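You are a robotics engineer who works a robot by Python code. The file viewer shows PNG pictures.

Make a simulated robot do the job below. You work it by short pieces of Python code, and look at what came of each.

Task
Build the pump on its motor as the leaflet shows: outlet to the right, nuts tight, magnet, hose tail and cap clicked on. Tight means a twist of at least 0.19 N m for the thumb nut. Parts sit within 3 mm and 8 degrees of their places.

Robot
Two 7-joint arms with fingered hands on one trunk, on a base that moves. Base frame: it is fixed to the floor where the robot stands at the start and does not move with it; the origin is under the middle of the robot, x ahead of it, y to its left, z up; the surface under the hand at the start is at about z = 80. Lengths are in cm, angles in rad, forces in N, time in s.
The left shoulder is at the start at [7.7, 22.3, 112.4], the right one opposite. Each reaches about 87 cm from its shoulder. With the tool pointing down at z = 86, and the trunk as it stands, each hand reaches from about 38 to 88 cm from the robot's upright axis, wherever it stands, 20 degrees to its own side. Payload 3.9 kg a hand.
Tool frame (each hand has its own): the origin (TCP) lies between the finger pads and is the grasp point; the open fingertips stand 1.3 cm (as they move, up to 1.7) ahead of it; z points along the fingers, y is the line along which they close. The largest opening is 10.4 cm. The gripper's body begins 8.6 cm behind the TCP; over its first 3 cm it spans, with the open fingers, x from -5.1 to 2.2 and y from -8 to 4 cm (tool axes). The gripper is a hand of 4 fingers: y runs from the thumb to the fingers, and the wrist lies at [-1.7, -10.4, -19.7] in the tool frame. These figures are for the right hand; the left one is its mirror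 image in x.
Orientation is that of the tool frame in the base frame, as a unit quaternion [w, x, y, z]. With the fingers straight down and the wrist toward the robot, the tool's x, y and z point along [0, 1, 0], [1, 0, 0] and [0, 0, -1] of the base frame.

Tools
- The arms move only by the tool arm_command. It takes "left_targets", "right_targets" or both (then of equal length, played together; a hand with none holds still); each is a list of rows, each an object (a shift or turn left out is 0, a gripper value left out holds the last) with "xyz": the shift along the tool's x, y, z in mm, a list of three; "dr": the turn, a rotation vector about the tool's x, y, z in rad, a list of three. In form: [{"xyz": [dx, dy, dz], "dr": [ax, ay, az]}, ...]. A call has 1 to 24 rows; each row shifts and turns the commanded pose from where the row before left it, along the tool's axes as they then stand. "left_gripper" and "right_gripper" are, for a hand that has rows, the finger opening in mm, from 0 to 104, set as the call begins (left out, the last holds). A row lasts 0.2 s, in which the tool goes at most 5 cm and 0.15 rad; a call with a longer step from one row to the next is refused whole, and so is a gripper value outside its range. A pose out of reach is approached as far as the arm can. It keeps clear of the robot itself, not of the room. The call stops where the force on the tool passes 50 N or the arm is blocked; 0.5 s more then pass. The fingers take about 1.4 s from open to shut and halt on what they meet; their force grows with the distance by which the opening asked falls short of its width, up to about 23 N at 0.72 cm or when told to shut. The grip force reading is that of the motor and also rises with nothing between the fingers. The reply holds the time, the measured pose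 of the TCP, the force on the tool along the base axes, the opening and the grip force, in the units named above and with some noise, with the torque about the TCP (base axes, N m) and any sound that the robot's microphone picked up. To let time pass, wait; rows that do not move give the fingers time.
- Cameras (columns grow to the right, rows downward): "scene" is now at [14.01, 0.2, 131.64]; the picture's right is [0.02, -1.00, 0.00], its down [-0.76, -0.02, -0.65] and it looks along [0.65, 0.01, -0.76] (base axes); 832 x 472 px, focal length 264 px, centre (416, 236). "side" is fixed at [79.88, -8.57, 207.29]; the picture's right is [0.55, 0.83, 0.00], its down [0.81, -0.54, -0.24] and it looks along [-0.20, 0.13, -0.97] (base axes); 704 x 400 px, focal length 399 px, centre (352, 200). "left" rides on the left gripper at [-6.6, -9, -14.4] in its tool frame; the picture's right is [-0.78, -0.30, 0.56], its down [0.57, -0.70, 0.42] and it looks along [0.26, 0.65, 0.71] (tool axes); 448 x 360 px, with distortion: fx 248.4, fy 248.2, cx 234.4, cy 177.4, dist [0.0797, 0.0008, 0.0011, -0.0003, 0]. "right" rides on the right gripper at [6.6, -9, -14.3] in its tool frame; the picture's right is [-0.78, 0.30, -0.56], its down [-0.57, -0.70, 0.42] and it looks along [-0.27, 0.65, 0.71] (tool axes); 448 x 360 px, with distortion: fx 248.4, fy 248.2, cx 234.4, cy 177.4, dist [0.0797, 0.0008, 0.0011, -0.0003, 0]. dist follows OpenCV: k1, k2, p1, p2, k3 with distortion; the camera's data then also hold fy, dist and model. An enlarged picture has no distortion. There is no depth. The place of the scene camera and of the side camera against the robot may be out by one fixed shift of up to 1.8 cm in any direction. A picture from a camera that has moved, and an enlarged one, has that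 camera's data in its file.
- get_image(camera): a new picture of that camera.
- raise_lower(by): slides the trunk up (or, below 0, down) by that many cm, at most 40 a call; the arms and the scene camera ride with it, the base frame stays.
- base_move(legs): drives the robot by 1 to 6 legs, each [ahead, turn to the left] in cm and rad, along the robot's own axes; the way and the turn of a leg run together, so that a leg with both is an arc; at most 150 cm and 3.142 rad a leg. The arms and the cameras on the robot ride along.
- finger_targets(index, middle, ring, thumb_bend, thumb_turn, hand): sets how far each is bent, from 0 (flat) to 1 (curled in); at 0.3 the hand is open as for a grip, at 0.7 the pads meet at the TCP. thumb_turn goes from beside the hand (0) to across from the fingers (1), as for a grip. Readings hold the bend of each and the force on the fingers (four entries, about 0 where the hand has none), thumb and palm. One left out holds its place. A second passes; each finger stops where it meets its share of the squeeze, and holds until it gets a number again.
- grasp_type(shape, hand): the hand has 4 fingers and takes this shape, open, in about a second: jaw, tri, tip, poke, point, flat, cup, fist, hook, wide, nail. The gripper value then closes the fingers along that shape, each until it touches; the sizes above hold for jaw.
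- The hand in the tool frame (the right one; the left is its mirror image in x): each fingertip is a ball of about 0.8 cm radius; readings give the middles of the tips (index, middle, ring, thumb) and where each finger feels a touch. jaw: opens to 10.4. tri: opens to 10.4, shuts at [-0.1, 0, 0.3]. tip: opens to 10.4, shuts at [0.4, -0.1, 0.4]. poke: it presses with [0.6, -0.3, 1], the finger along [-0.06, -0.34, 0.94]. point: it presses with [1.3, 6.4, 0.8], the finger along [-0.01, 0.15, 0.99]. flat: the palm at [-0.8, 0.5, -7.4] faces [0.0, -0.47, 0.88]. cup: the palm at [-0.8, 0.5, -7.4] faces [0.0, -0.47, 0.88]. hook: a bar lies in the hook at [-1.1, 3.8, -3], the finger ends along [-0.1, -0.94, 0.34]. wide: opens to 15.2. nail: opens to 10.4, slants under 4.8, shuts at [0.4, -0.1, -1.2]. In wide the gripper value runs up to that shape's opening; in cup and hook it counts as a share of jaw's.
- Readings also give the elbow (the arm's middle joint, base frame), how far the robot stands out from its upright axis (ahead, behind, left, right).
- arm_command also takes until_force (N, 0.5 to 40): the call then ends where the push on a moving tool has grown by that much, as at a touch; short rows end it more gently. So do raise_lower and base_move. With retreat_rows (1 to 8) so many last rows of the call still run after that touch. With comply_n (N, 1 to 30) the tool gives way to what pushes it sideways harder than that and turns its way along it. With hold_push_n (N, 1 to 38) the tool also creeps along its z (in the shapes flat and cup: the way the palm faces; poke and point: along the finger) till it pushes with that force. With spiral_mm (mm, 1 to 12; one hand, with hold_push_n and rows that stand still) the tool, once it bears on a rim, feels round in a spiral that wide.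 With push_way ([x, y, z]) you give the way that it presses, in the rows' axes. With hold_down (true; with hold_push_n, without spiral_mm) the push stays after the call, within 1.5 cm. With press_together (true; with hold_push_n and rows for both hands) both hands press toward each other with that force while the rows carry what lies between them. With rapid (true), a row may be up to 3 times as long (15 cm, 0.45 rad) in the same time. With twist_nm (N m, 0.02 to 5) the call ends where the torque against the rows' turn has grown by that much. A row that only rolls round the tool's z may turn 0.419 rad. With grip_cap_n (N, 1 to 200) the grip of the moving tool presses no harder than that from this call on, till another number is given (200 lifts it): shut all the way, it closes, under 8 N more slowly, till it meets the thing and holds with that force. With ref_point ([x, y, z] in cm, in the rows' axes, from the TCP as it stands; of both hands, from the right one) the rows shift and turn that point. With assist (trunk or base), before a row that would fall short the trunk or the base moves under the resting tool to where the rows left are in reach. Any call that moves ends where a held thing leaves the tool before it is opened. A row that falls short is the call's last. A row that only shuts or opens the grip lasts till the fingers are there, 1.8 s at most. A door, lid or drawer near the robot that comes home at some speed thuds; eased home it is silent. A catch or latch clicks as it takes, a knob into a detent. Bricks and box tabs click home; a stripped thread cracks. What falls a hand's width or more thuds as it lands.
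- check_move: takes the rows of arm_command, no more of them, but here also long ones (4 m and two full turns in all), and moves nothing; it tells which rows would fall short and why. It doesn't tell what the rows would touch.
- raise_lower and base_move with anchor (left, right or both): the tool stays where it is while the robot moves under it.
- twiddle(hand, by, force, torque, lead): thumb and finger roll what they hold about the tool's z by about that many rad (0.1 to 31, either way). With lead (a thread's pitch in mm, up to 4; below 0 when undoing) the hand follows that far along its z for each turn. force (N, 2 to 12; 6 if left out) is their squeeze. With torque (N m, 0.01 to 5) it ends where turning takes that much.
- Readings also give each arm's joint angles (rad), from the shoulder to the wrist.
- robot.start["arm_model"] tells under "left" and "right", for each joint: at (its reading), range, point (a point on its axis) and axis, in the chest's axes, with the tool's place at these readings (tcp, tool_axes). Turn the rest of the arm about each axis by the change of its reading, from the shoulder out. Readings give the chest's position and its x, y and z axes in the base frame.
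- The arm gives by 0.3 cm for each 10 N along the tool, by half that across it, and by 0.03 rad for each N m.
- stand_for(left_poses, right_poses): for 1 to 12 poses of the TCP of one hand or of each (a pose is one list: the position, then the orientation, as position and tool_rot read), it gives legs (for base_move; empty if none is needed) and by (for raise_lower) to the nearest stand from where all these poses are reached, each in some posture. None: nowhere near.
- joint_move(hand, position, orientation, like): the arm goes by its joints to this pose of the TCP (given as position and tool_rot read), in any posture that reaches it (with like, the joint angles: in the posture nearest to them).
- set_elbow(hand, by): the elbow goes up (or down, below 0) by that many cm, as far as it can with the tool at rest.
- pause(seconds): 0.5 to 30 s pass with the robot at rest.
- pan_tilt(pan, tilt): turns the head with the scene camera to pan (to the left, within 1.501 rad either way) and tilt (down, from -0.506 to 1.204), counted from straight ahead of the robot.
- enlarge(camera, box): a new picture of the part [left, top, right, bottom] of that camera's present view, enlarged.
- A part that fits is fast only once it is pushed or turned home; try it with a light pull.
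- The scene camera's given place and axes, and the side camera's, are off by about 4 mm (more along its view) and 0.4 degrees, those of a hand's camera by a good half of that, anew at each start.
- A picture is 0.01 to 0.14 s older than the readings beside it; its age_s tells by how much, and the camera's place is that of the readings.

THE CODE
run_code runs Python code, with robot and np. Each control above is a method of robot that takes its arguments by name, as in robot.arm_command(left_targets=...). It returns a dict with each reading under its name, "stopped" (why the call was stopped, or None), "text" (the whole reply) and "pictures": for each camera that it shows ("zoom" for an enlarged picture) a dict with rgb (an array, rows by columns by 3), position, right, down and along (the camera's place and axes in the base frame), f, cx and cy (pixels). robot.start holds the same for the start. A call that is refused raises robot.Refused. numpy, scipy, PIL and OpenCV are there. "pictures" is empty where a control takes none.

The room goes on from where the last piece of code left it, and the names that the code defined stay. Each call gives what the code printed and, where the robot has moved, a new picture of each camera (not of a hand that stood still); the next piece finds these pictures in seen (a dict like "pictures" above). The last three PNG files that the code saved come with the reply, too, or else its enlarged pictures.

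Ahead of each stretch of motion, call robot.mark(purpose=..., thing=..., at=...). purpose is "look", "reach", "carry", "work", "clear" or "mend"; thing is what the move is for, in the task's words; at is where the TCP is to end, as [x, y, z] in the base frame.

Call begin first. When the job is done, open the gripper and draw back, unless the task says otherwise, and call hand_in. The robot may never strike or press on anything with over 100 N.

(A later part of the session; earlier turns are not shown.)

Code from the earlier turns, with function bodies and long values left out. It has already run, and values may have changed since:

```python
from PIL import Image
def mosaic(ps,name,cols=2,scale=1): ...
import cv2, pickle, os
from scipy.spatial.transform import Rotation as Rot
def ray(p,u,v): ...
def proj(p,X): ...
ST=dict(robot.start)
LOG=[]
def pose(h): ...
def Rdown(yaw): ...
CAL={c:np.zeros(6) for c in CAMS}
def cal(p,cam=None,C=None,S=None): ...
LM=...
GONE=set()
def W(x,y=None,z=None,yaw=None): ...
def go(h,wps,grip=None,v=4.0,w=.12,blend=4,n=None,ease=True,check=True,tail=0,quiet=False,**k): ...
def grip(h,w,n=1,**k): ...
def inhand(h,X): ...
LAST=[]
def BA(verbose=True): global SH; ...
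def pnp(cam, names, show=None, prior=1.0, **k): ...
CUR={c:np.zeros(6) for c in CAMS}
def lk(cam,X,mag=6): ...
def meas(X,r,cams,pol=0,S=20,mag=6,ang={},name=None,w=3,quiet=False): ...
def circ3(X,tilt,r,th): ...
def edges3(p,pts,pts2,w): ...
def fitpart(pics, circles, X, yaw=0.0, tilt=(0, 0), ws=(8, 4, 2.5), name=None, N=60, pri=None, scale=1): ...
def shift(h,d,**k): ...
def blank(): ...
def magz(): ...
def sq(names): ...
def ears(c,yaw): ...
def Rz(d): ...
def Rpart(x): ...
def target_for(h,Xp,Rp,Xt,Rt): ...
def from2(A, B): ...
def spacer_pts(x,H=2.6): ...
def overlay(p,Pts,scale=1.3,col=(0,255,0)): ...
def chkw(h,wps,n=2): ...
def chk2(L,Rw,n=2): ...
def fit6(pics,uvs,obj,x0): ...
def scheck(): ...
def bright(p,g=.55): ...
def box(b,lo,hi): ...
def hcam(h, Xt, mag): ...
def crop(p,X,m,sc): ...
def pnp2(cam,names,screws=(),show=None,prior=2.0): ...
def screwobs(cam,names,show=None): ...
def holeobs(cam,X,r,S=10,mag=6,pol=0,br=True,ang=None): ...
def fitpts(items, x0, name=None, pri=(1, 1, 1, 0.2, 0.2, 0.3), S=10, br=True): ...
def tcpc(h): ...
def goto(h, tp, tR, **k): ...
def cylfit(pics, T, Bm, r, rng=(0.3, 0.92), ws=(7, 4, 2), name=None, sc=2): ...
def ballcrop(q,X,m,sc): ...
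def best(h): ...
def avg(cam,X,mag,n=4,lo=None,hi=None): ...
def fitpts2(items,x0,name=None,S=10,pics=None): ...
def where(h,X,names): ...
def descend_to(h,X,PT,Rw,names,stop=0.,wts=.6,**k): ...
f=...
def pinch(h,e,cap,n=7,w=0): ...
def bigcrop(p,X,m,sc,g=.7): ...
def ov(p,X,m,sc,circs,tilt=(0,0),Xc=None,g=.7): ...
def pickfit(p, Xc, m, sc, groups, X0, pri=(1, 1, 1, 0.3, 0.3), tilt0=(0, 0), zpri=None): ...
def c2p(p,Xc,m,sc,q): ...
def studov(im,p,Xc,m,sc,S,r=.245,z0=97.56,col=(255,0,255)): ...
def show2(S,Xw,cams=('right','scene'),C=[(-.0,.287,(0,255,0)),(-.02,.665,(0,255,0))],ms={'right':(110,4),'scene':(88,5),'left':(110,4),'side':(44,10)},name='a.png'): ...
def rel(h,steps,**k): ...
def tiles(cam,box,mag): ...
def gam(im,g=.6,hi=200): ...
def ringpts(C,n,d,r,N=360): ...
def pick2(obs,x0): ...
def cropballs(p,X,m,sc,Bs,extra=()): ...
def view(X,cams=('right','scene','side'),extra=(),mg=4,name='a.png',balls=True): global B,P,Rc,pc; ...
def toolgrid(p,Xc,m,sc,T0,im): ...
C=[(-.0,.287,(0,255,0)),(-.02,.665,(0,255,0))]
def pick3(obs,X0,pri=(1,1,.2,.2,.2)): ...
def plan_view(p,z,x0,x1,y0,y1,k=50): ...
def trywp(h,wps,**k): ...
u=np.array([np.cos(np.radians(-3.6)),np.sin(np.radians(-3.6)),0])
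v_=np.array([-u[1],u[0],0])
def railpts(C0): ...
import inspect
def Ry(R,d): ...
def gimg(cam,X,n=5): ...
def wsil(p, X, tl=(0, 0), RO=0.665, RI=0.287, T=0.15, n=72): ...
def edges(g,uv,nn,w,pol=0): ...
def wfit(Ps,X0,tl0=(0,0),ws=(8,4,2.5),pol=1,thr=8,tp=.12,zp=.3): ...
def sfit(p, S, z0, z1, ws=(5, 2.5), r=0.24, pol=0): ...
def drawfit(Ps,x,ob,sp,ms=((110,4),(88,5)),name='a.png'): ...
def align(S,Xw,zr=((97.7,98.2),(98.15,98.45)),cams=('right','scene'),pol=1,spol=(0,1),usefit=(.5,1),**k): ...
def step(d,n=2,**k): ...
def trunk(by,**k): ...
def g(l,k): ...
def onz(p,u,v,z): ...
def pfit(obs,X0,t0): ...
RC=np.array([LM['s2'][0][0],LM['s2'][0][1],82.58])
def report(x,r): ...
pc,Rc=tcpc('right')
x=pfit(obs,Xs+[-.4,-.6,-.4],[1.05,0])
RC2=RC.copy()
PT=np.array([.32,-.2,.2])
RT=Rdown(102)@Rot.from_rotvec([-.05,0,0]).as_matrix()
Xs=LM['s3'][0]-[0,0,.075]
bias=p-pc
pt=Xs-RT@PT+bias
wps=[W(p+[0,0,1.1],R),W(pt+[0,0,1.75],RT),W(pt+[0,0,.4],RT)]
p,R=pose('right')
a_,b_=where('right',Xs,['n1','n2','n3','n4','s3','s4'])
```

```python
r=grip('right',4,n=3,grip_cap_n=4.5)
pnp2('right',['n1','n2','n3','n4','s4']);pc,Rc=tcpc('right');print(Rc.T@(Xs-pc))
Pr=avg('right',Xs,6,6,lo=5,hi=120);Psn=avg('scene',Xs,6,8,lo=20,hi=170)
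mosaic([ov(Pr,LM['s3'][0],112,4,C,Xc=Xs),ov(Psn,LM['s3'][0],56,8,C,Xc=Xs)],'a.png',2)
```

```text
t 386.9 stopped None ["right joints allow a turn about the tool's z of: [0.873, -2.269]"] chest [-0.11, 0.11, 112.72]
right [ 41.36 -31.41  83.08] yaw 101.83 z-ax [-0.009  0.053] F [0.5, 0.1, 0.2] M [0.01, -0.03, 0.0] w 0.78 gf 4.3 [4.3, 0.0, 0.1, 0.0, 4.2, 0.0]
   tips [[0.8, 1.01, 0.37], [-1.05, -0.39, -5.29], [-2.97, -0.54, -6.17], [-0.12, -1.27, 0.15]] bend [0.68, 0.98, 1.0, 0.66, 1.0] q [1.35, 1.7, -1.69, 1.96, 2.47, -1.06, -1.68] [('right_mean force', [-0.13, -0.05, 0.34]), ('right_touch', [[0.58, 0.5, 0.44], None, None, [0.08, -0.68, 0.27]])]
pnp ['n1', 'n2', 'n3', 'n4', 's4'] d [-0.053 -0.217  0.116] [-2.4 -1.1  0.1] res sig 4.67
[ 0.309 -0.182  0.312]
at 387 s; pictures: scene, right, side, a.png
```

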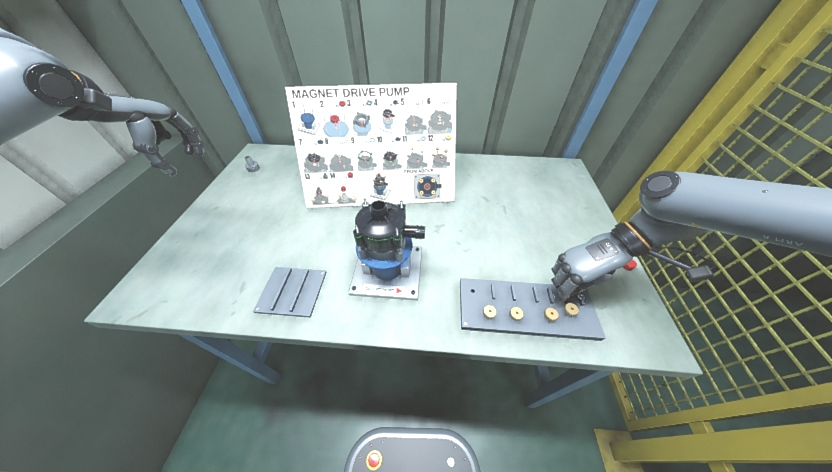

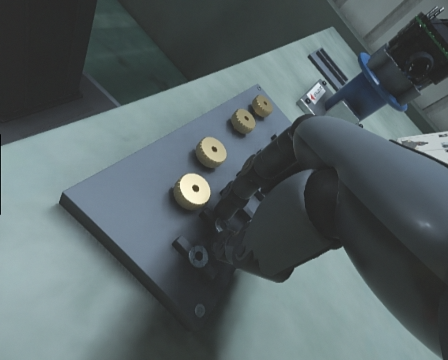

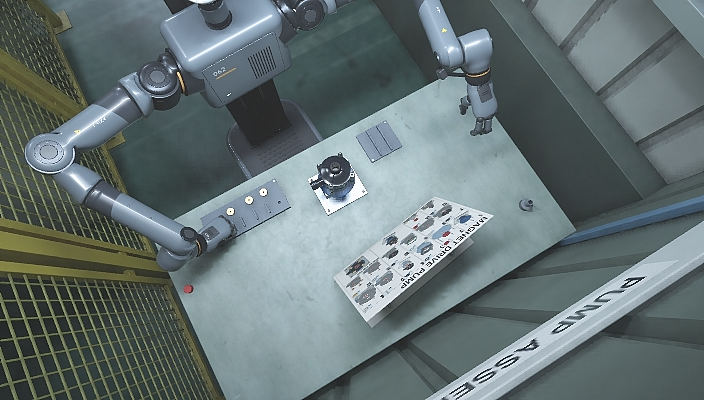

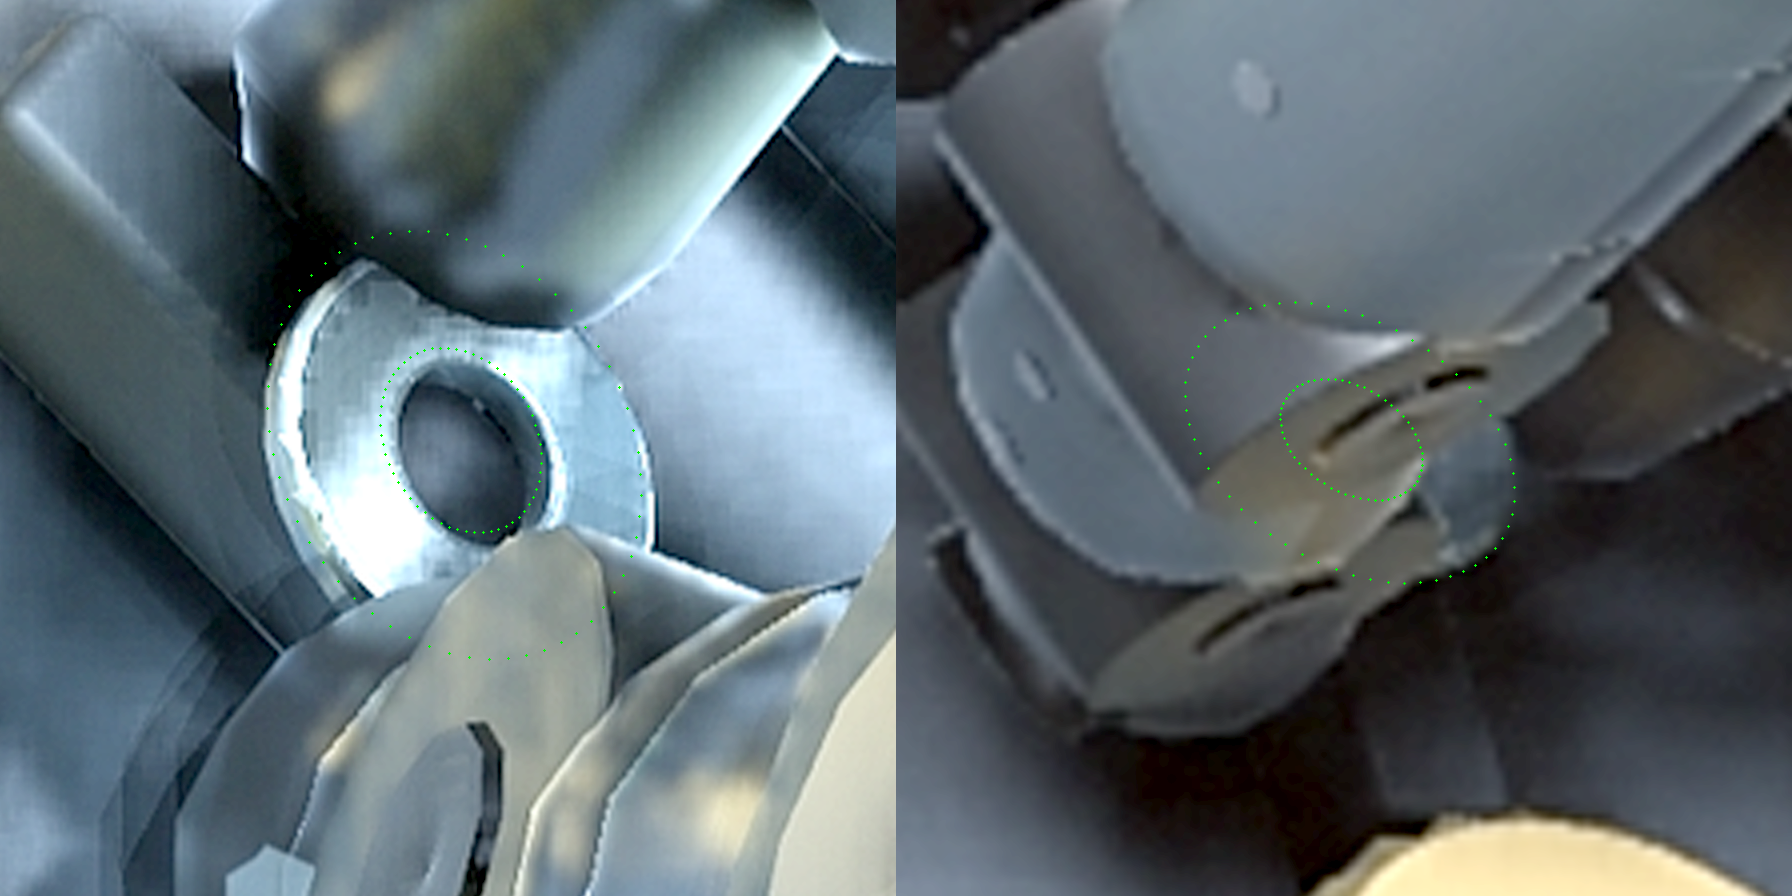

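```python
GONE.add('s3');WN=np.array([.30,-.22,.22]);S=LM['NR'][0].copy()
p,R=pose('right');RN=Ry(R,3)
pf=S+[0,0,.62]-RN@WN+[.3,.05,.07]
wps=[W(p+[0,0,5],R),W([43,-14,99.5],Ry(R,1.5)),W(pf+[-.1,-1,2.4],RN),W(pf,RN)]
print(pf,trywp('right',wps,v=4,blend=3))
robot.mark(purpose='carry',thing='steel washer',at=(pf-[0,0,.8]).round(1).tolist())
r=go('right',wps,v=4,blend=3,tail=1)
pnp2('scene',['NL','FL','FR','n1','n3']);pnp2('right',['NL','FL','FR']);pc,Rc=tcpc('right');Xw=pc+Rc@WN;print(pc,Xw,Xw-S)
P=show2(S,Xw)
```

```text
[44.703  3.155 99.857] (13, 'every row is in reach')
t 387.9 stopped stopped in row 3 (right hand): the held thing left the tool; the commanded pose is now the measured one ["right joints allow a turn about the tool's z of: [1.047, -2.269]", 'stopped in row 3 (right hand): the held thing left the tool; the commanded pose is now the measured one'] chest [-0.0, -0.02, 112.77]
right [ 41.57 -31.33  85.65] yaw 101.95 z-ax [-0.012  0.053] F [-0.6, -1.0, -0.8] M [0.04, -0.02, 0.02] w 0.5 gf 4.7 [0.0, 0.0, 0.0, 0.0, 0.0, 0.0]
   tips [[0.69, 0.54, 0.32], [-1.08, -0.3, -4.76], [-3.0, -0.65, -5.54], [0.07, -0.95, 0.14]] bend [0.71, 0.95, 0.96, 0.68, 1.0] q [1.37, 1.74, -1.64, 1.99, 2.48, -1.11, -1.63] []
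pnp ['NL', 'n1', 'n3'] d [-0.008  0.01   0.025] [ 0.4  0.2 -0.1] res sig 2.28
pnp [] d [0. 0. 0.] [0. 0. 0.] res sig None
[ 41.492 -31.408  85.556] [ 41.241 -31.673  85.324] [ -2.925 -34.5   -13.61 ]
at 388 s; pictures: scene, right, side, a.png
```

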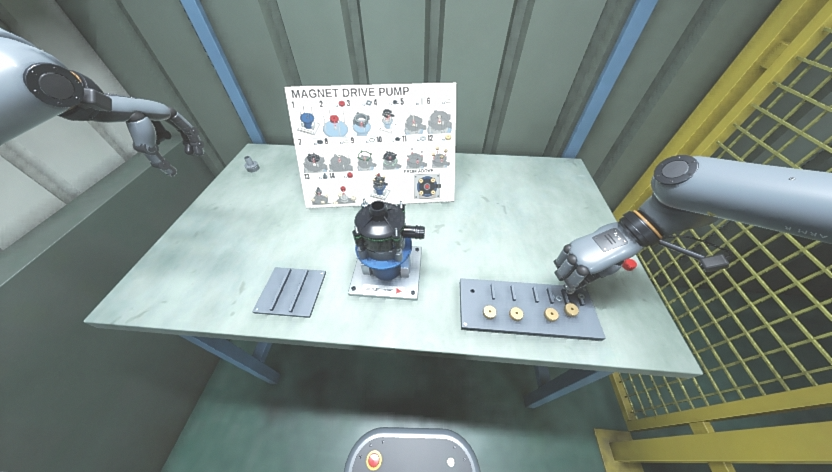

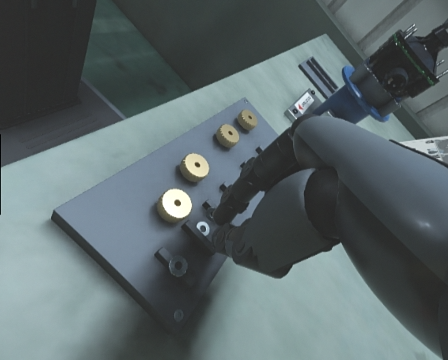

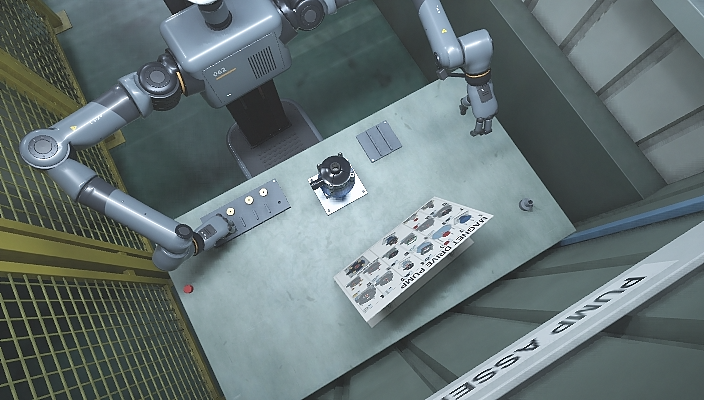

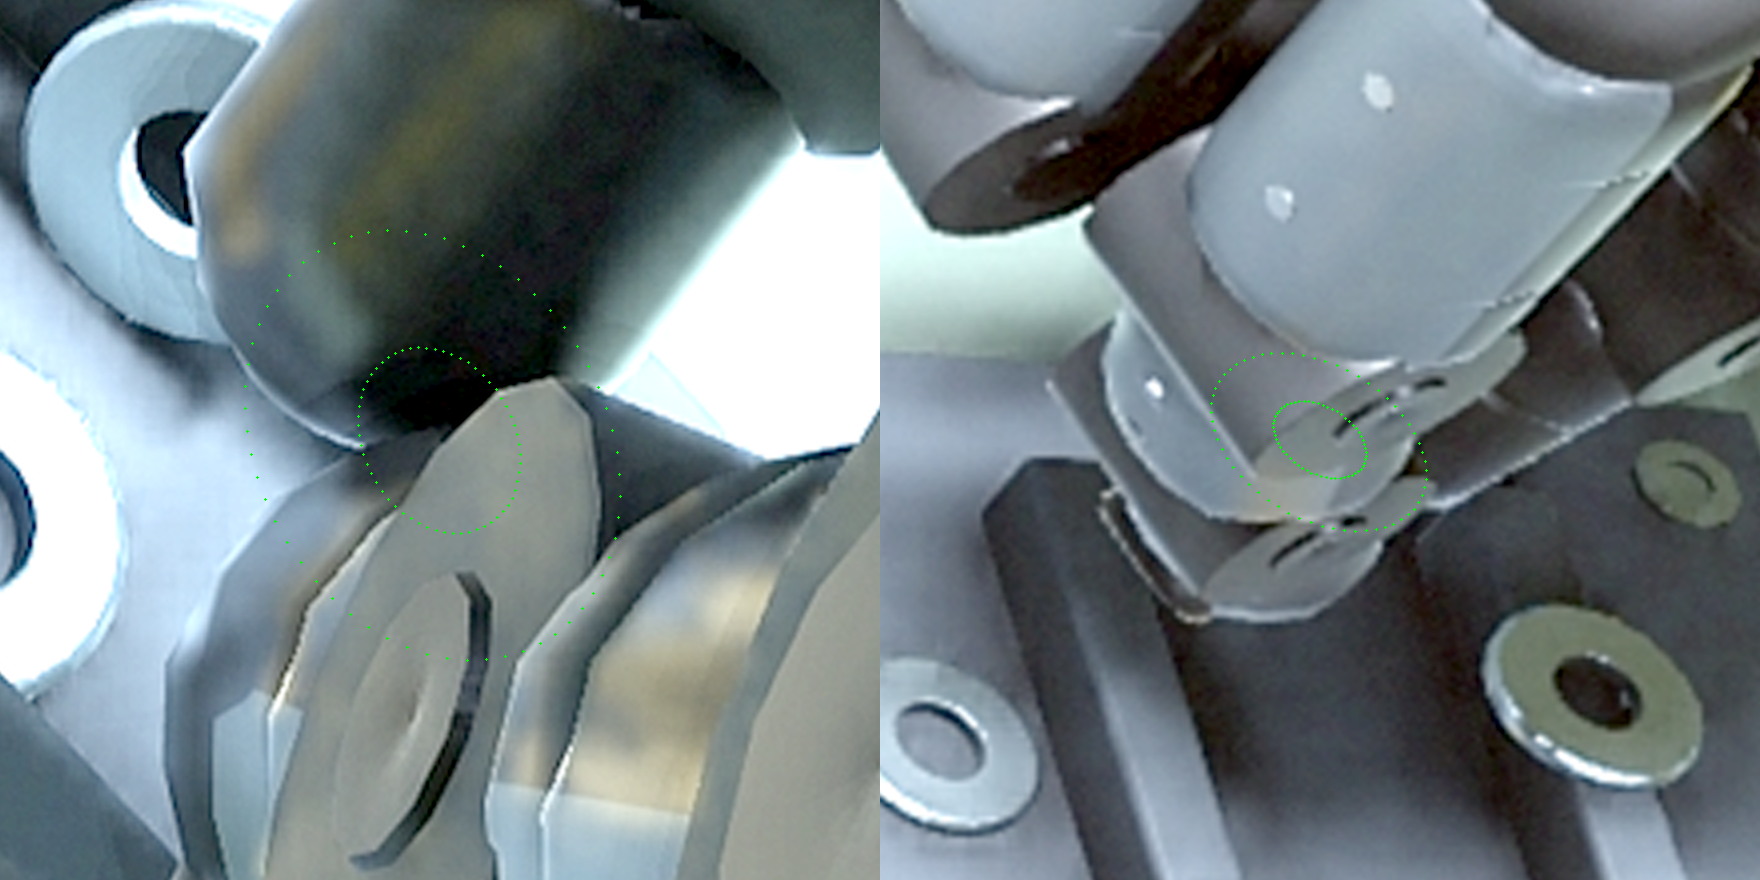

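```python
pnp2('right',['n1','n2','n3','n4','s4']);pc,Rc=tcpc('right')
Xg=np.array([40.9,-30.3,81.85])
Pr=avg('right',Xg,4,4,lo=5,hi=150);Psn=avg('scene',Xg,6,6,lo=20,hi=200)
mosaic([ov(Pr,Xg,150,3,C),ov(Psn,Xg,150,3,C)],'a.png',2)
```

```text
pnp ['n1', 'n2', 'n3', 'n4', 's4'] d [ 0.007 -0.245  0.063] [-1.6  0.1  1. ] res sig 4.24
at 388 s; pictures: a.png
```

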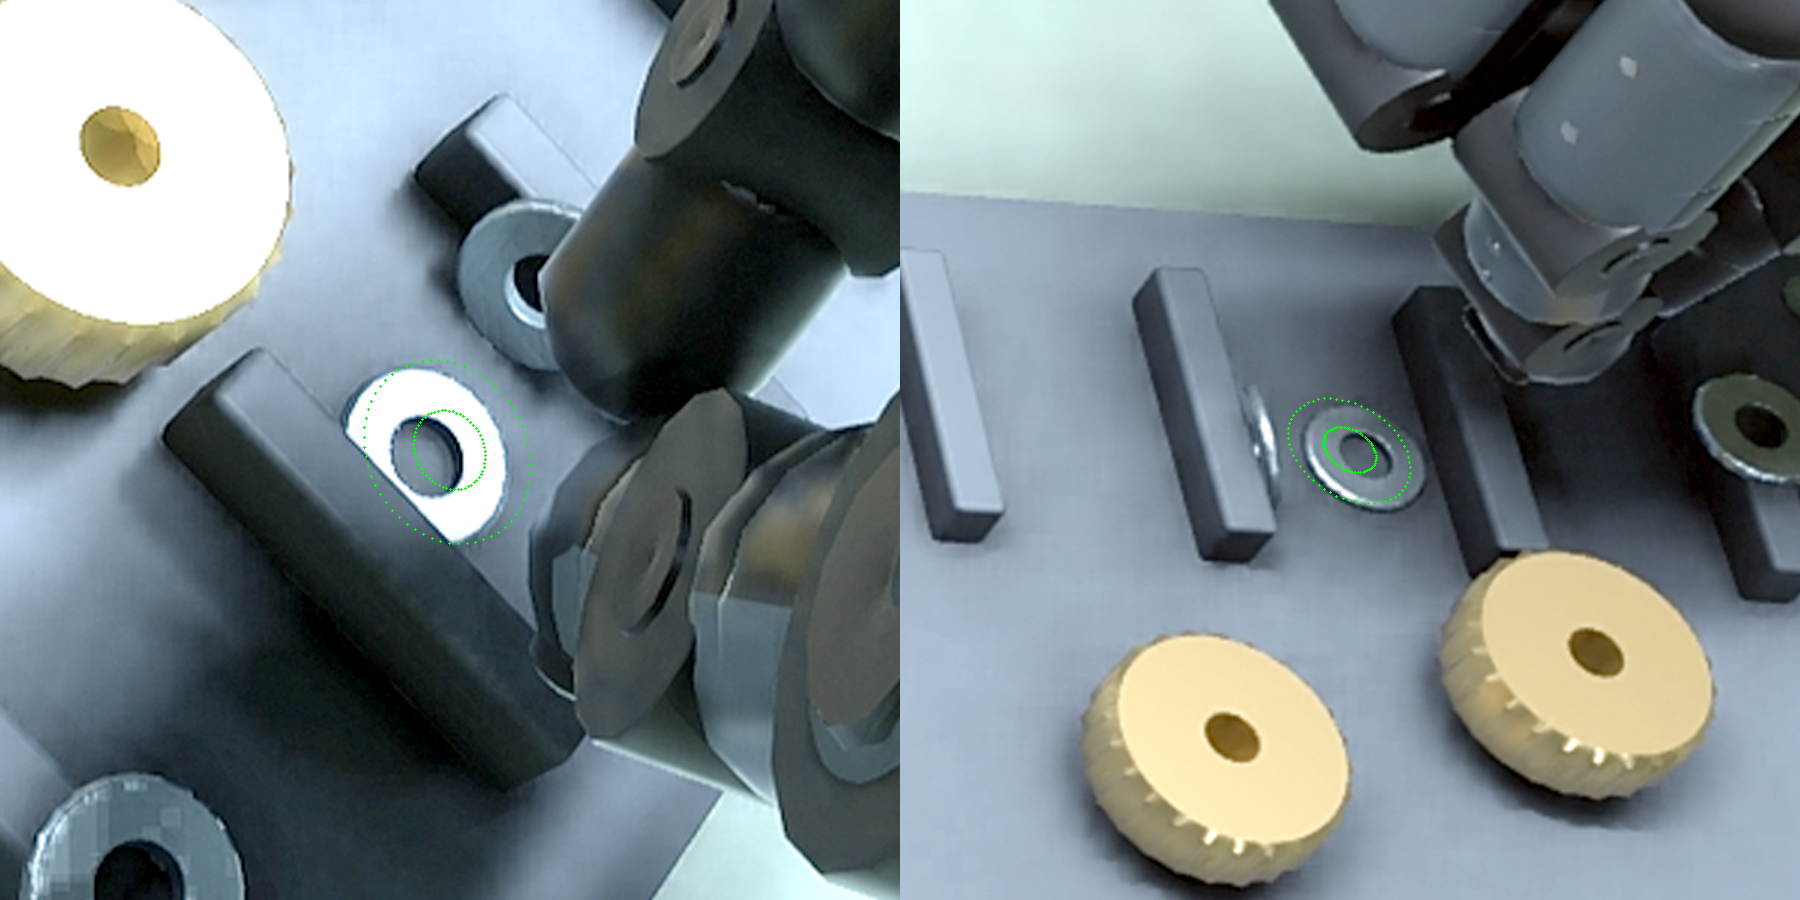

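```python
def onz(p,uv,z):
    o,d=ray(p,*uv);return o+d*(z-o[2])/d[2]
UV=np.array([u,v_,[0,0,1]])
X3a=onz(Pr,c2p(Pr,Xg,150,3,(427,456)),81.85);X3b=onz(Psn,c2p(Psn,Xg,150,3,(1366-900,456)),81.85);print(X3a,X3b)
X3=meas(X3a,.287,['right','scene'],S=0,name='b.png')
f=lambda X:(UV@(np.array(X)-RC2)).round(2)
print('s3',f(X3))
for n in ('n1','n2','n3','n4','s4'): print(n,f(LM[n][0]))
for nm,q in (('r4 near L',(1228,514)),('r4 near R',(1272,512)),('r4 far L',(1155,268)),('r4 far R',(1200,268)),('r5 near L',(1502,548)),('r5 near R',(1548,547)),('r5 far L',(1420,287))):
    print(nm,f(onz(Psn,c2p(Psn,Xg,150,3,(q[0]-900,q[1])),82.58)))
for q in ((900,192),(1430,228)): print('tray far edge',f(onz(Psn,c2p(Psn,Xg,150,3,(q[0]-900,q[1])),81.7)))
for nm,q in (('r5 nL',(260,349)),('r5 nR',(215,385)),('r5 fR',(545,770)),('r4 nL',(505,95)),('r4 nR',(468,125))):
    print(nm,f(onz(Pr,c2p(Pr,Xg,150,3,q),82.58)))
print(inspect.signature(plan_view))
```

```text
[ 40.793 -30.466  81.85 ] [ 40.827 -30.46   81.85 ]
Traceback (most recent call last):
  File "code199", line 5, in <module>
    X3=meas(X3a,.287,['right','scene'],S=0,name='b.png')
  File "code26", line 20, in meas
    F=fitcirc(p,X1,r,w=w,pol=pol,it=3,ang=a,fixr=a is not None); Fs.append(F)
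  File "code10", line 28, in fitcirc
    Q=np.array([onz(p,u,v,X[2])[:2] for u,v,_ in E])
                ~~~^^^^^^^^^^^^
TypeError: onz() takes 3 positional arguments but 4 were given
at 388 s; pictures: 3078_zoom.png
```

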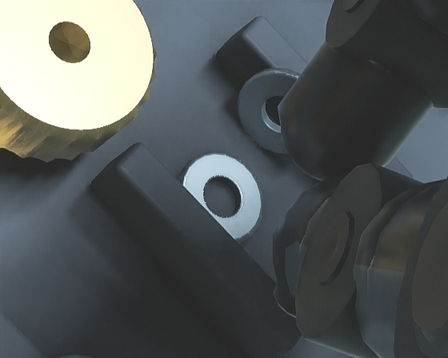

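```python
def onz(p,a,b,z=None):
    if z is None: a,b,z=a[0],a[1],b
    o,d=ray(p,a,b);return o+d*(z-o[2])/d[2]
X3=meas(X3a,.287,['right','scene'],S=0,name='b.png')
fr=lambda X:(UV@(np.array(X)-RC2)).round(2)
print('s3',fr(X3))
for n in ('n1','n2','n3','n4','s4'): print(n,fr(LM[n][0]))
for nm,q in (('r4 near L',(1228,514)),('r4 near R',(1272,512)),('r4 far L',(1155,268)),('r4 far R',(1200,268)),('r5 near L',(1502,548)),('r5 near R',(1548,547)),('r5 far L',(1420,287))):
    print(nm,fr(onz(Psn,c2p(Psn,Xg,150,3,(q[0]-900,q[1])),82.58)))
for q in ((900,192),(1430,228)): print('tray far edge',fr(onz(Psn,c2p(Psn,Xg,150,3,(q[0]-900,q[1])),81.7)))
for nm,q in (('r5 nL',(260,349)),('r5 nR',(215,385)),('r5 fR',(545,770)),('r4 nL',(505,95)),('r4 nR',(468,125))):
    print(nm,fr(onz(Pr,c2p(Pr,Xg,150,3,q),82.58)))
for i,l in enumerate(LOG):
    if 115<=i<=140 and l.get('right_fingertips'): print(i,l.get('clock'),l['right_position'],l.get('right_grip_width'),l.get('right_finger forces'),l.get('right_fingertips')[0],l.get('right_fingertips')[3],l.get('right_touch'),l.get('right_wrist_force'))
```

```text
right [ 40.799 -30.469  81.85 ] r 0.302 rms 0.14 n 72
   scene [ 40.819 -30.46   81.85 ] r 0.294 rms 0.16 n 72
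  -> [ 40.81  -30.462  81.847] gap [0.01 0.01]
s3 [-0.22 -1.92 -0.73]
n1 [-5.01 13.15  0.71]
n2 [-4.99  7.99  0.71]
n3 [-4.57  1.23  0.71]
n4 [-3.25 -2.97  0.72]
s4 [-0.   -5.99  0.16]
r4 near L [-1.48  0.24  0.  ]
r4 near R [-1.42 -0.26  0.  ]
r4 far L [1.65 0.3  0.  ]
r4 far R [ 1.7  -0.23  0.  ]
r5 near L [-1.66 -2.73  0.  ]
r5 near R [-1.6  -3.24  0.  ]
r5 far L [ 1.65 -2.73  0.  ]
tray far edge [ 3.    2.66 -0.88]
tray far edge [ 3.01 -3.58 -0.88]
r5 nL [-1.67 -2.79  0.  ]
r5 nR [-1.72 -3.22  0.  ]
r5 fR [ 1.57 -3.42  0.  ]
r4 nL [-1.66  0.21  0.  ]
r4 nR [-1.7  -0.24  0.  ]
115 309.6 [44.08, 3.57, 98.45] 1.46 [0.1, 0.1, 0.0, 0.0, 0.0, 0.1] [0.84, 1.56, -1.18] [0.04, -1.75, -1.32] None [-0.1, -0.8, -0.2]
116 311.8 [44.08, 3.35, 96.97] 1.57 [0.1, 0.0, 0.0, 0.1, 0.5, 0.1] [0.84, 1.56, -1.18] [0.02, -1.61, -1.39] [None, None, None, [0.56, -1.21, -0.44]] [-0.8, 0.4, 4.3]
117 313.6 [44.21, 3.09, 96.86] 0.4 [1.2, 0.0, 0.0, 0.0, 0.0, 0.0] [0.76, 0.68, -1.32] [0.11, -0.93, -1.34] [[0.88, 0.22, -0.57], None, None, None] [2.2, -2.4, 0.7]
118 322.1 [44.13, 3.25, 97.09] 0.4 [0.1, 0.0, 0.0, 0.0, 0.1, 0.1] [0.81, 0.95, -1.12] [0.07, -1.0, -1.3] None [-0.8, -0.3, 4.1]
119 326.0 [44.22, 3.18, 96.91] 0.12 [0.0, 0.1, 0.0, 0.0, 0.4, 0.0] [0.83, 0.78, -1.17] [0.14, -0.59, -1.46] [None, None, None, [-0.19, 0.04, -0.71]] [3.3, -3.7, 2.5]
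120 330.1 [44.21, 3.25, 97.44] 1.26 [0.0, 0.0, 0.1, 0.0, 0.0, 0.0] [0.79, 1.3, -1.21] [0.09, -1.45, -1.31] None [0.8, 0.9, 0.0]
121 331.5 [44.2, 3.18, 99.17] 1.28 [0.0, 0.0, 0.0, 0.0, 0.0, 0.1] [0.79, 1.3, -1.21] [-0.02, -1.64, -1.3] None [0.0, 0.2, -0.1]
122 336.6 [42.45, -13.86, 83.36] 1.28 [0.0, 0.0, 0.0, 0.1, 0.0, 0.0] [0.79, 1.3, -1.21] [0.05, -1.62, -1.26] None [0.9, -0.1, -0.1]
123 339.3 [43.56, -14.02, 81.67] 1.27 [0.1, 0.1, 0.0, 0.1, 0.5, 0.0] [0.79, 1.3, -1.21] [0.12, -1.55, -1.29] [None, None, None, [0.03, -2.41, -0.75]] [1.4, -1.1, 0.8]
124 341.4 [43.51, -15.73, 82.23] 1.47 [0.1, 0.1, 0.0, 0.0, 1.2, 0.1] [0.79, 1.3, -1.21] [-0.01, -1.74, -1.25] [None, None, None, [-0.03, -1.74, -0.55]] [0.0, -0.2, -0.1]
125 343.8 [43.52, -14.55, 81.8] 1.39 [0.1, 0.1, 0.0, 0.0, 2.1, 0.0] [0.79, 1.3, -1.21] [0.07, -1.42, -1.29] [None, None, None, [0.02, -1.77, -0.69]] [-0.1, 0.2, 1.0]
126 346.7 [43.62, -15.18, 81.65] 1.87 [0.1, 0.1, 0.0, 0.1, 15.9, 0.0] [0.79, 1.3, -1.21] [0.12, -1.19, -1.5] [None, None, None, [0.36, -1.37, -0.63]] [1.9, 13.6, -0.3]
127 348.2 [42.89, -14.83, 85.86] 2.32 [0.0, 0.0, 0.0, 0.0, 0.4, 0.0] [0.79, 1.3, -1.21] [-0.02, -2.42, -1.38] [None, None, None, [-0.04, -2.27, -0.67]] [-0.2, 0.2, 0.6]
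128 350.4 [41.85, -13.79, 86.6] 5.58 [0.0, 0.0, 0.1, 0.0, 0.2, 0.0] [1.03, 3.37, -0.57] [0.01, -3.66, -0.79] None [0.6, -0.1, -0.4]
129 352.1 [37.91, -12.03, 84.74] 8.1 [0.0, 0.0, 0.0, 0.1, 0.0, 0.1] [1.11, 4.68, 0.49] [-0.03, -4.83, 0.29] None [0.1, 0.9, -0.2]
130 353.7 [38.67, -12.86, 84.24] 6.42 [0.0, 0.0, 0.1, 0.0, 0.0, 0.0] [1.08, 3.76, -0.13] [0.02, -4.07, -0.2] None [0.4, -0.1, -0.3]
131 356.1 [40.08, -17.48, 83.31] 1.41 [0.1, 0.1, 0.1, 0.0, 0.0, 0.0] [0.83, 1.37, -1.19] [0.1, -1.61, -1.33] None [-0.7, 0.0, 0.3]
132 358.5 [40.07, -17.28, 81.16] 1.41 [0.2, 0.1, 0.1, 0.0, 1.0, 0.0] [0.83, 1.37, -1.19] [0.1, -1.61, -1.33] [None, None, None, [0.44, -1.15, -0.5]] [0.4, 0.2, 1.1]
133 359.2 [39.97, -17.28, 81.15] 1.41 [0.9, 0.0, 0.1, 0.0, 4.2, 0.0] [0.83, 1.37, -1.19] [0.15, -1.5, -1.33] [[0.92, 1.27, -0.28], None, None, [0.51, -1.09, -0.49]] [0.2, -1.5, 4.9]
134 360.9 [39.97, -17.27, 81.12] 0.8 [5.7, 0.1, 0.0, 0.0, 8.0, 0.0] [0.85, 1.01, -1.18] [0.07, -1.31, -1.38] [[0.46, 0.62, -0.51], None, None, [0.23, -0.83, -0.58]] [0.3, -0.4, 4.1]
135 362.3 [39.94, -17.23, 83.63] 0.7 [2.8, 0.0, 0.1, 0.0, 2.8, 0.1] [0.85, 1.01, -1.18] [0.16, -1.33, -1.25] [[0.35, 0.53, -0.47], None, None, [0.14, -0.78, -0.45]] [0.1, 0.0, 0.0]
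136 365.8 [51.58, 9.68, 98.93] 0.61 [2.6, 0.1, 0.0, 0.0, 2.6, 0.0] [0.76, 0.96, -1.12] [0.16, -1.33, -1.25] [[0.33, 0.47, -0.49], None, None, [0.1, -0.82, -0.51]] [0.7, -0.4, 0.0]
137 366.7 [51.93, 9.76, 98.77] 0.61 [2.7, 0.1, 0.0, 0.0, 2.6, 0.0] [0.76, 0.96, -1.12] [-0.01, -1.34, -1.32] [[0.29, 0.4, -0.6], None, None, [0.17, -0.75, -0.48]] [0.2, 0.3, 0.2]
138 367.4 [51.85, 9.55, 98.47] 0.61 [2.8, 0.1, 0.1, 0.0, 2.6, 0.0] [0.76, 0.96, -1.12] [-0.01, -1.34, -1.32] [[0.33, 0.53, -0.5], None, None, [0.17, -0.79, -0.48]] [-1.0, 0.0, 0.3]
139 368.0 [51.79, 9.7, 98.48] 0.61 [2.7, 0.0, 0.0, 0.0, 2.7, 0.0] [0.76, 0.96, -1.12] [-0.01, -1.34, -1.32] [[0.26, 0.47, -0.51], None, None, [0.14, -0.81, -0.51]] [0.0, 0.2, 0.5]
140 368.6 [51.83, 9.71, 98.36] 0.61 [2.7, 0.1, 0.0, 0.0, 2.8, 0.0] [0.76, 0.96, -1.12] [-0.01, -1.34, -1.32] [[0.32, 0.49, -0.5], None, None, [0.16, -0.79, -0.49]] [-0.4, 1.0, -0.5]
at 388 s; pictures: b.png
```

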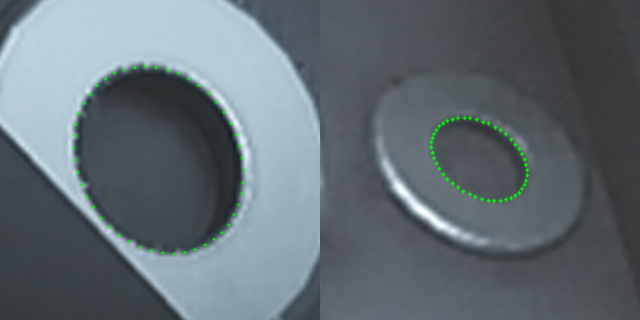

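```python
Xq=np.array([35.,-30,81.7]);Pq=avg('scene',Xq,4,2,lo=20,hi=230)
im=Pq['rgb'].copy()
for uu in range(-9,4):
    for vv in range(-10,6):
        a=proj(Pq,RC2+uu*u+vv*v_+[0,0,-.88])[0];cv2.circle(im,(int(a[0]),int(a[1])),1,(255,0,0) if uu%3==0 and vv%3==0 else (0,200,0),-1)
Image.fromarray(im).resize((im.shape[1]*2,im.shape[0]*2),Image.LANCZOS).save('a.png')
```

```text
at 388 s; pictures: a.png
```

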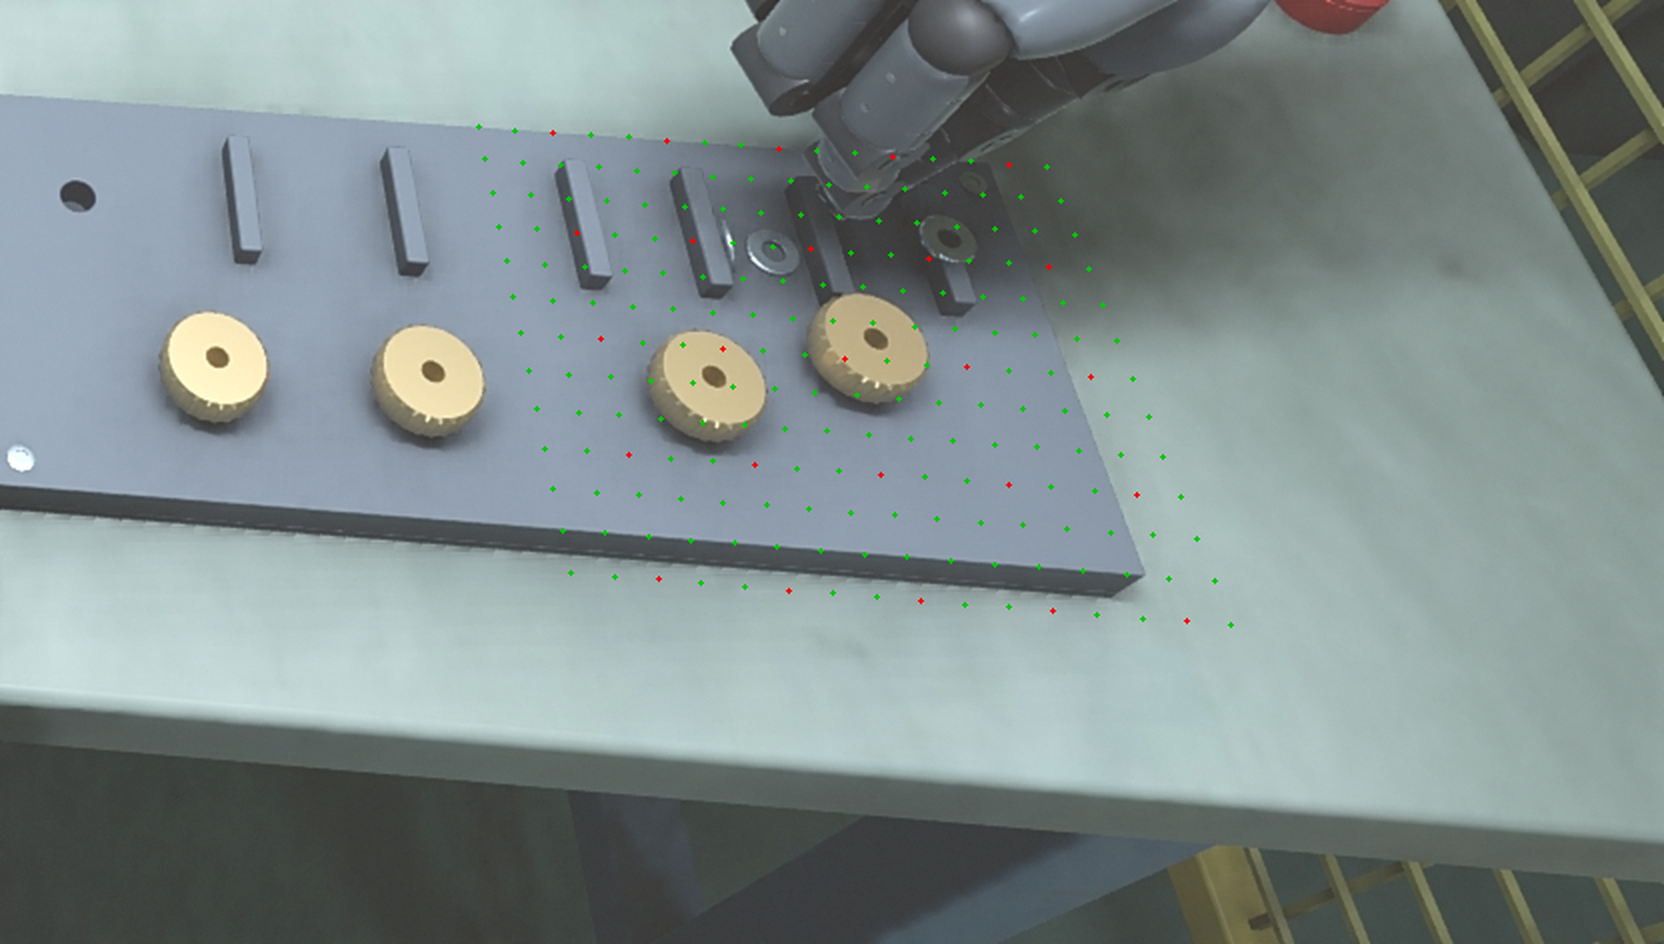

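```python
LM['f3']=[X3.copy(),.295,0] if isinstance(LM['s4'],list) else (X3.copy(),.295,0)
PN=np.array([.36,-.22,-.27]);RT=Rdown(118)@Rot.from_rotvec([-.04,0,0]).as_matrix()
Xs=LM['n4'][0].copy();p,R=pose('right');bias=p-pc;print(bias)
pt=Xs-RT@PN+bias
robot.mark(purpose='mend',thing='thumb nut',at=pt.round(1).tolist())
wps=[W(pt+[0.3,0,2.6],RT),W(pt+[0,0,1.1],RT)]
r=go('right',wps,grip=26,v=1.4,blend=1,tail=1,grip_cap_n=6)
a_,b_=where('right',Xs,['n1','n2','n3','n4','s4'])
view(Xs,cams=('right','scene'))
```

```text
[ 0.219 -0.085  0.03 ]
t 389.3 stopped None ["right joints allow a turn about the tool's z of: [1.222, -2.094]"] chest [-0.11, 0.03, 112.71]
right [ 38.03 -30.78  84.18] yaw 117.77 z-ax [-0.015  0.034] F [-0.1, -0.1, -0.1] M [0.0, 0.0, -0.03] w 2.7 gf 0.3 [0.1, 0.1, 0.1, 0.1, 0.0, 0.0]
   tips [[0.89, 1.96, 0.41], [-1.1, -0.25, -4.57], [-3.07, -0.67, -5.36], [-0.04, -2.26, 0.34]] bend [0.61, 0.93, 0.95, 0.61, 1.0] q [1.34, 1.73, -1.64, 2.05, 2.4, -1.2, -1.79] []
pnp ['s4'] d [-0.091 -0.217  0.064] [ 0.3 -0.1  0.1] res sig 0.05
in tool: cam [ 0.263 -0.343  0.846] read [ 0.526 -0.368  0.869]
at 389 s; pictures: scene, right, side, a.png
```

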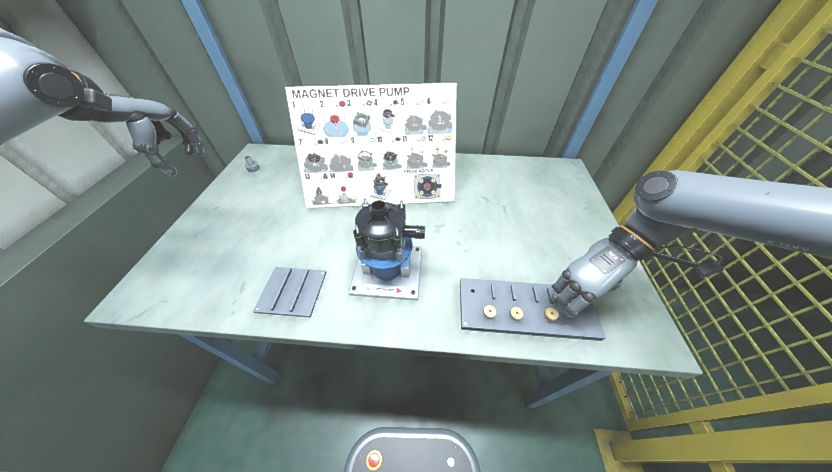

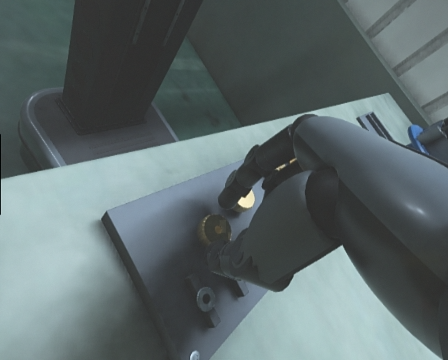

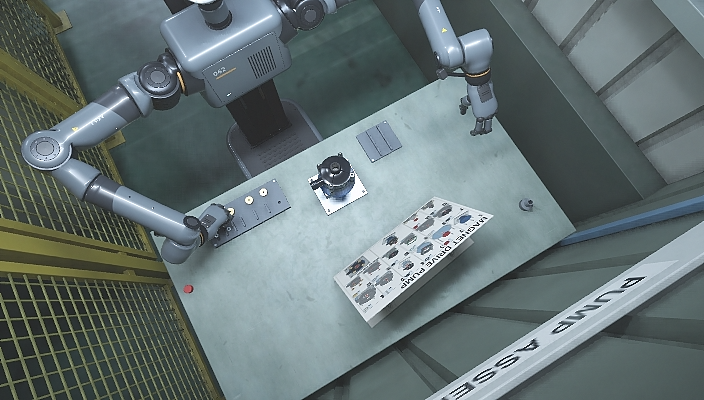

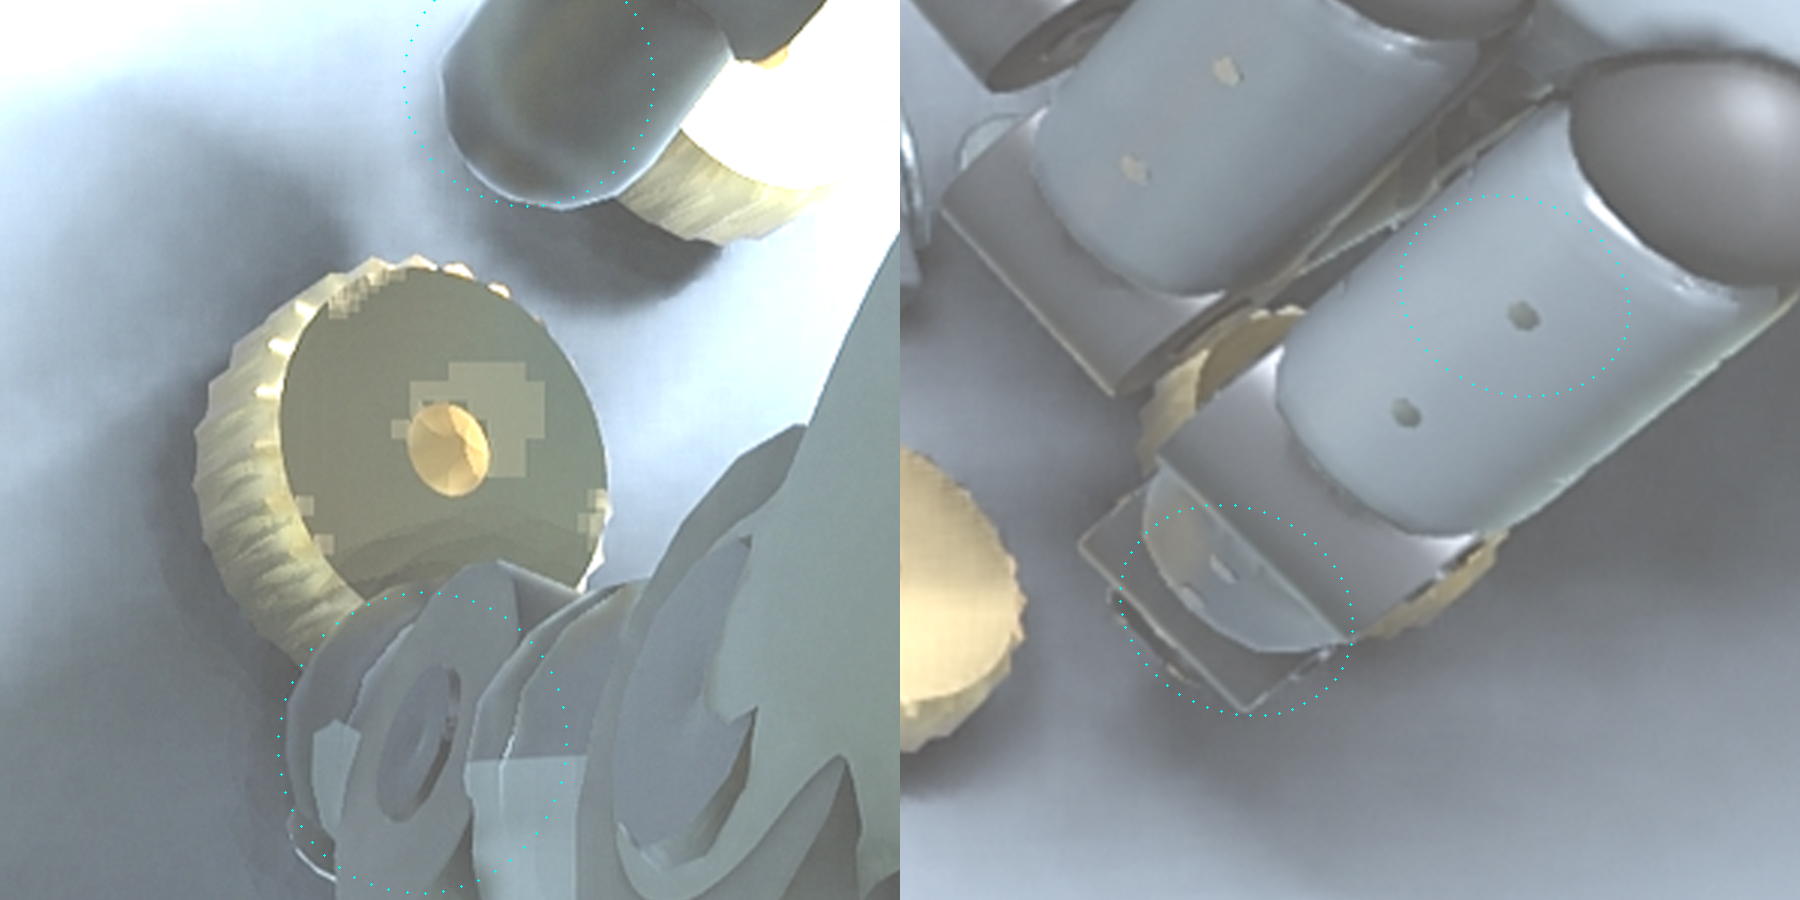

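```python
p,R=pose('right');e=R@(a_-PN)
r=rel('right',[e*[.7,.7,.4],e*[.3,.3,.4],e*[0,0,.17],[0,0,0]],until_force=4)
r=grip('right',13,n=3,grip_cap_n=6)
pnp2('right',['n1','n2','n3','s4']);pc,Rc=tcpc('right');print(Rc.T@(Xs-pc))
view(Xs,cams=('right','scene'))
```

```text
t 390.2 stopped None ["right joints allow a turn about the tool's z of: [1.222, -2.094]"] chest [-0.12, 0.03, 112.71]
right [ 38.05 -30.96  83.18] yaw 117.77 z-ax [-0.015  0.034] F [0.2, -0.8, -0.4] M [-0.03, 0.02, 0.01] w 2.7 gf 0.0 [0.0, 0.0, 0.0, 0.0, 0.1, 0.1]
   tips [[0.89, 1.96, 0.41], [-1.1, -0.25, -4.57], [-3.07, -0.67, -5.36], [-0.04, -2.26, 0.34]] bend [0.61, 0.93, 0.95, 0.61, 1.0] q [1.32, 1.71, -1.64, 2.04, 2.39, -1.18, -1.8] []
t 391.7 stopped None ["right joints allow a turn about the tool's z of: [1.222, -2.094]"] chest [-0.11, 0.03, 112.7]
right [ 38.05 -30.96  83.19] yaw 117.77 z-ax [-0.015  0.034] F [-0.4, 0.1, -0.3] M [-0.04, -0.02, -0.01] w 2.28 gf 5.5 [5.0, 0.0, 0.1, 0.0, 5.0, 0.0]
   tips [[0.87, 1.82, 0.48], [-1.11, -0.32, -5.3], [-2.95, -0.6, -6.22], [-0.09, -1.72, 0.17]] bend [0.62, 0.98, 1.0, 0.62, 1.0] q [1.32, 1.71, -1.64, 2.04, 2.39, -1.18, -1.8] [('right_mean force', [0.14, -0.31, 0.08]), ('right_touch', [[0.59, 1.27, 0.26], None, None, [0.21, -1.17, 0.32]])]
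pnp ['s4'] d [-0.103 -0.061  0.021] [ 0.1 -0.1  0.1] res sig 0.03
[ 0.298 -0.224 -0.232]
at 392 s; pictures: scene, right, side, a.png
```

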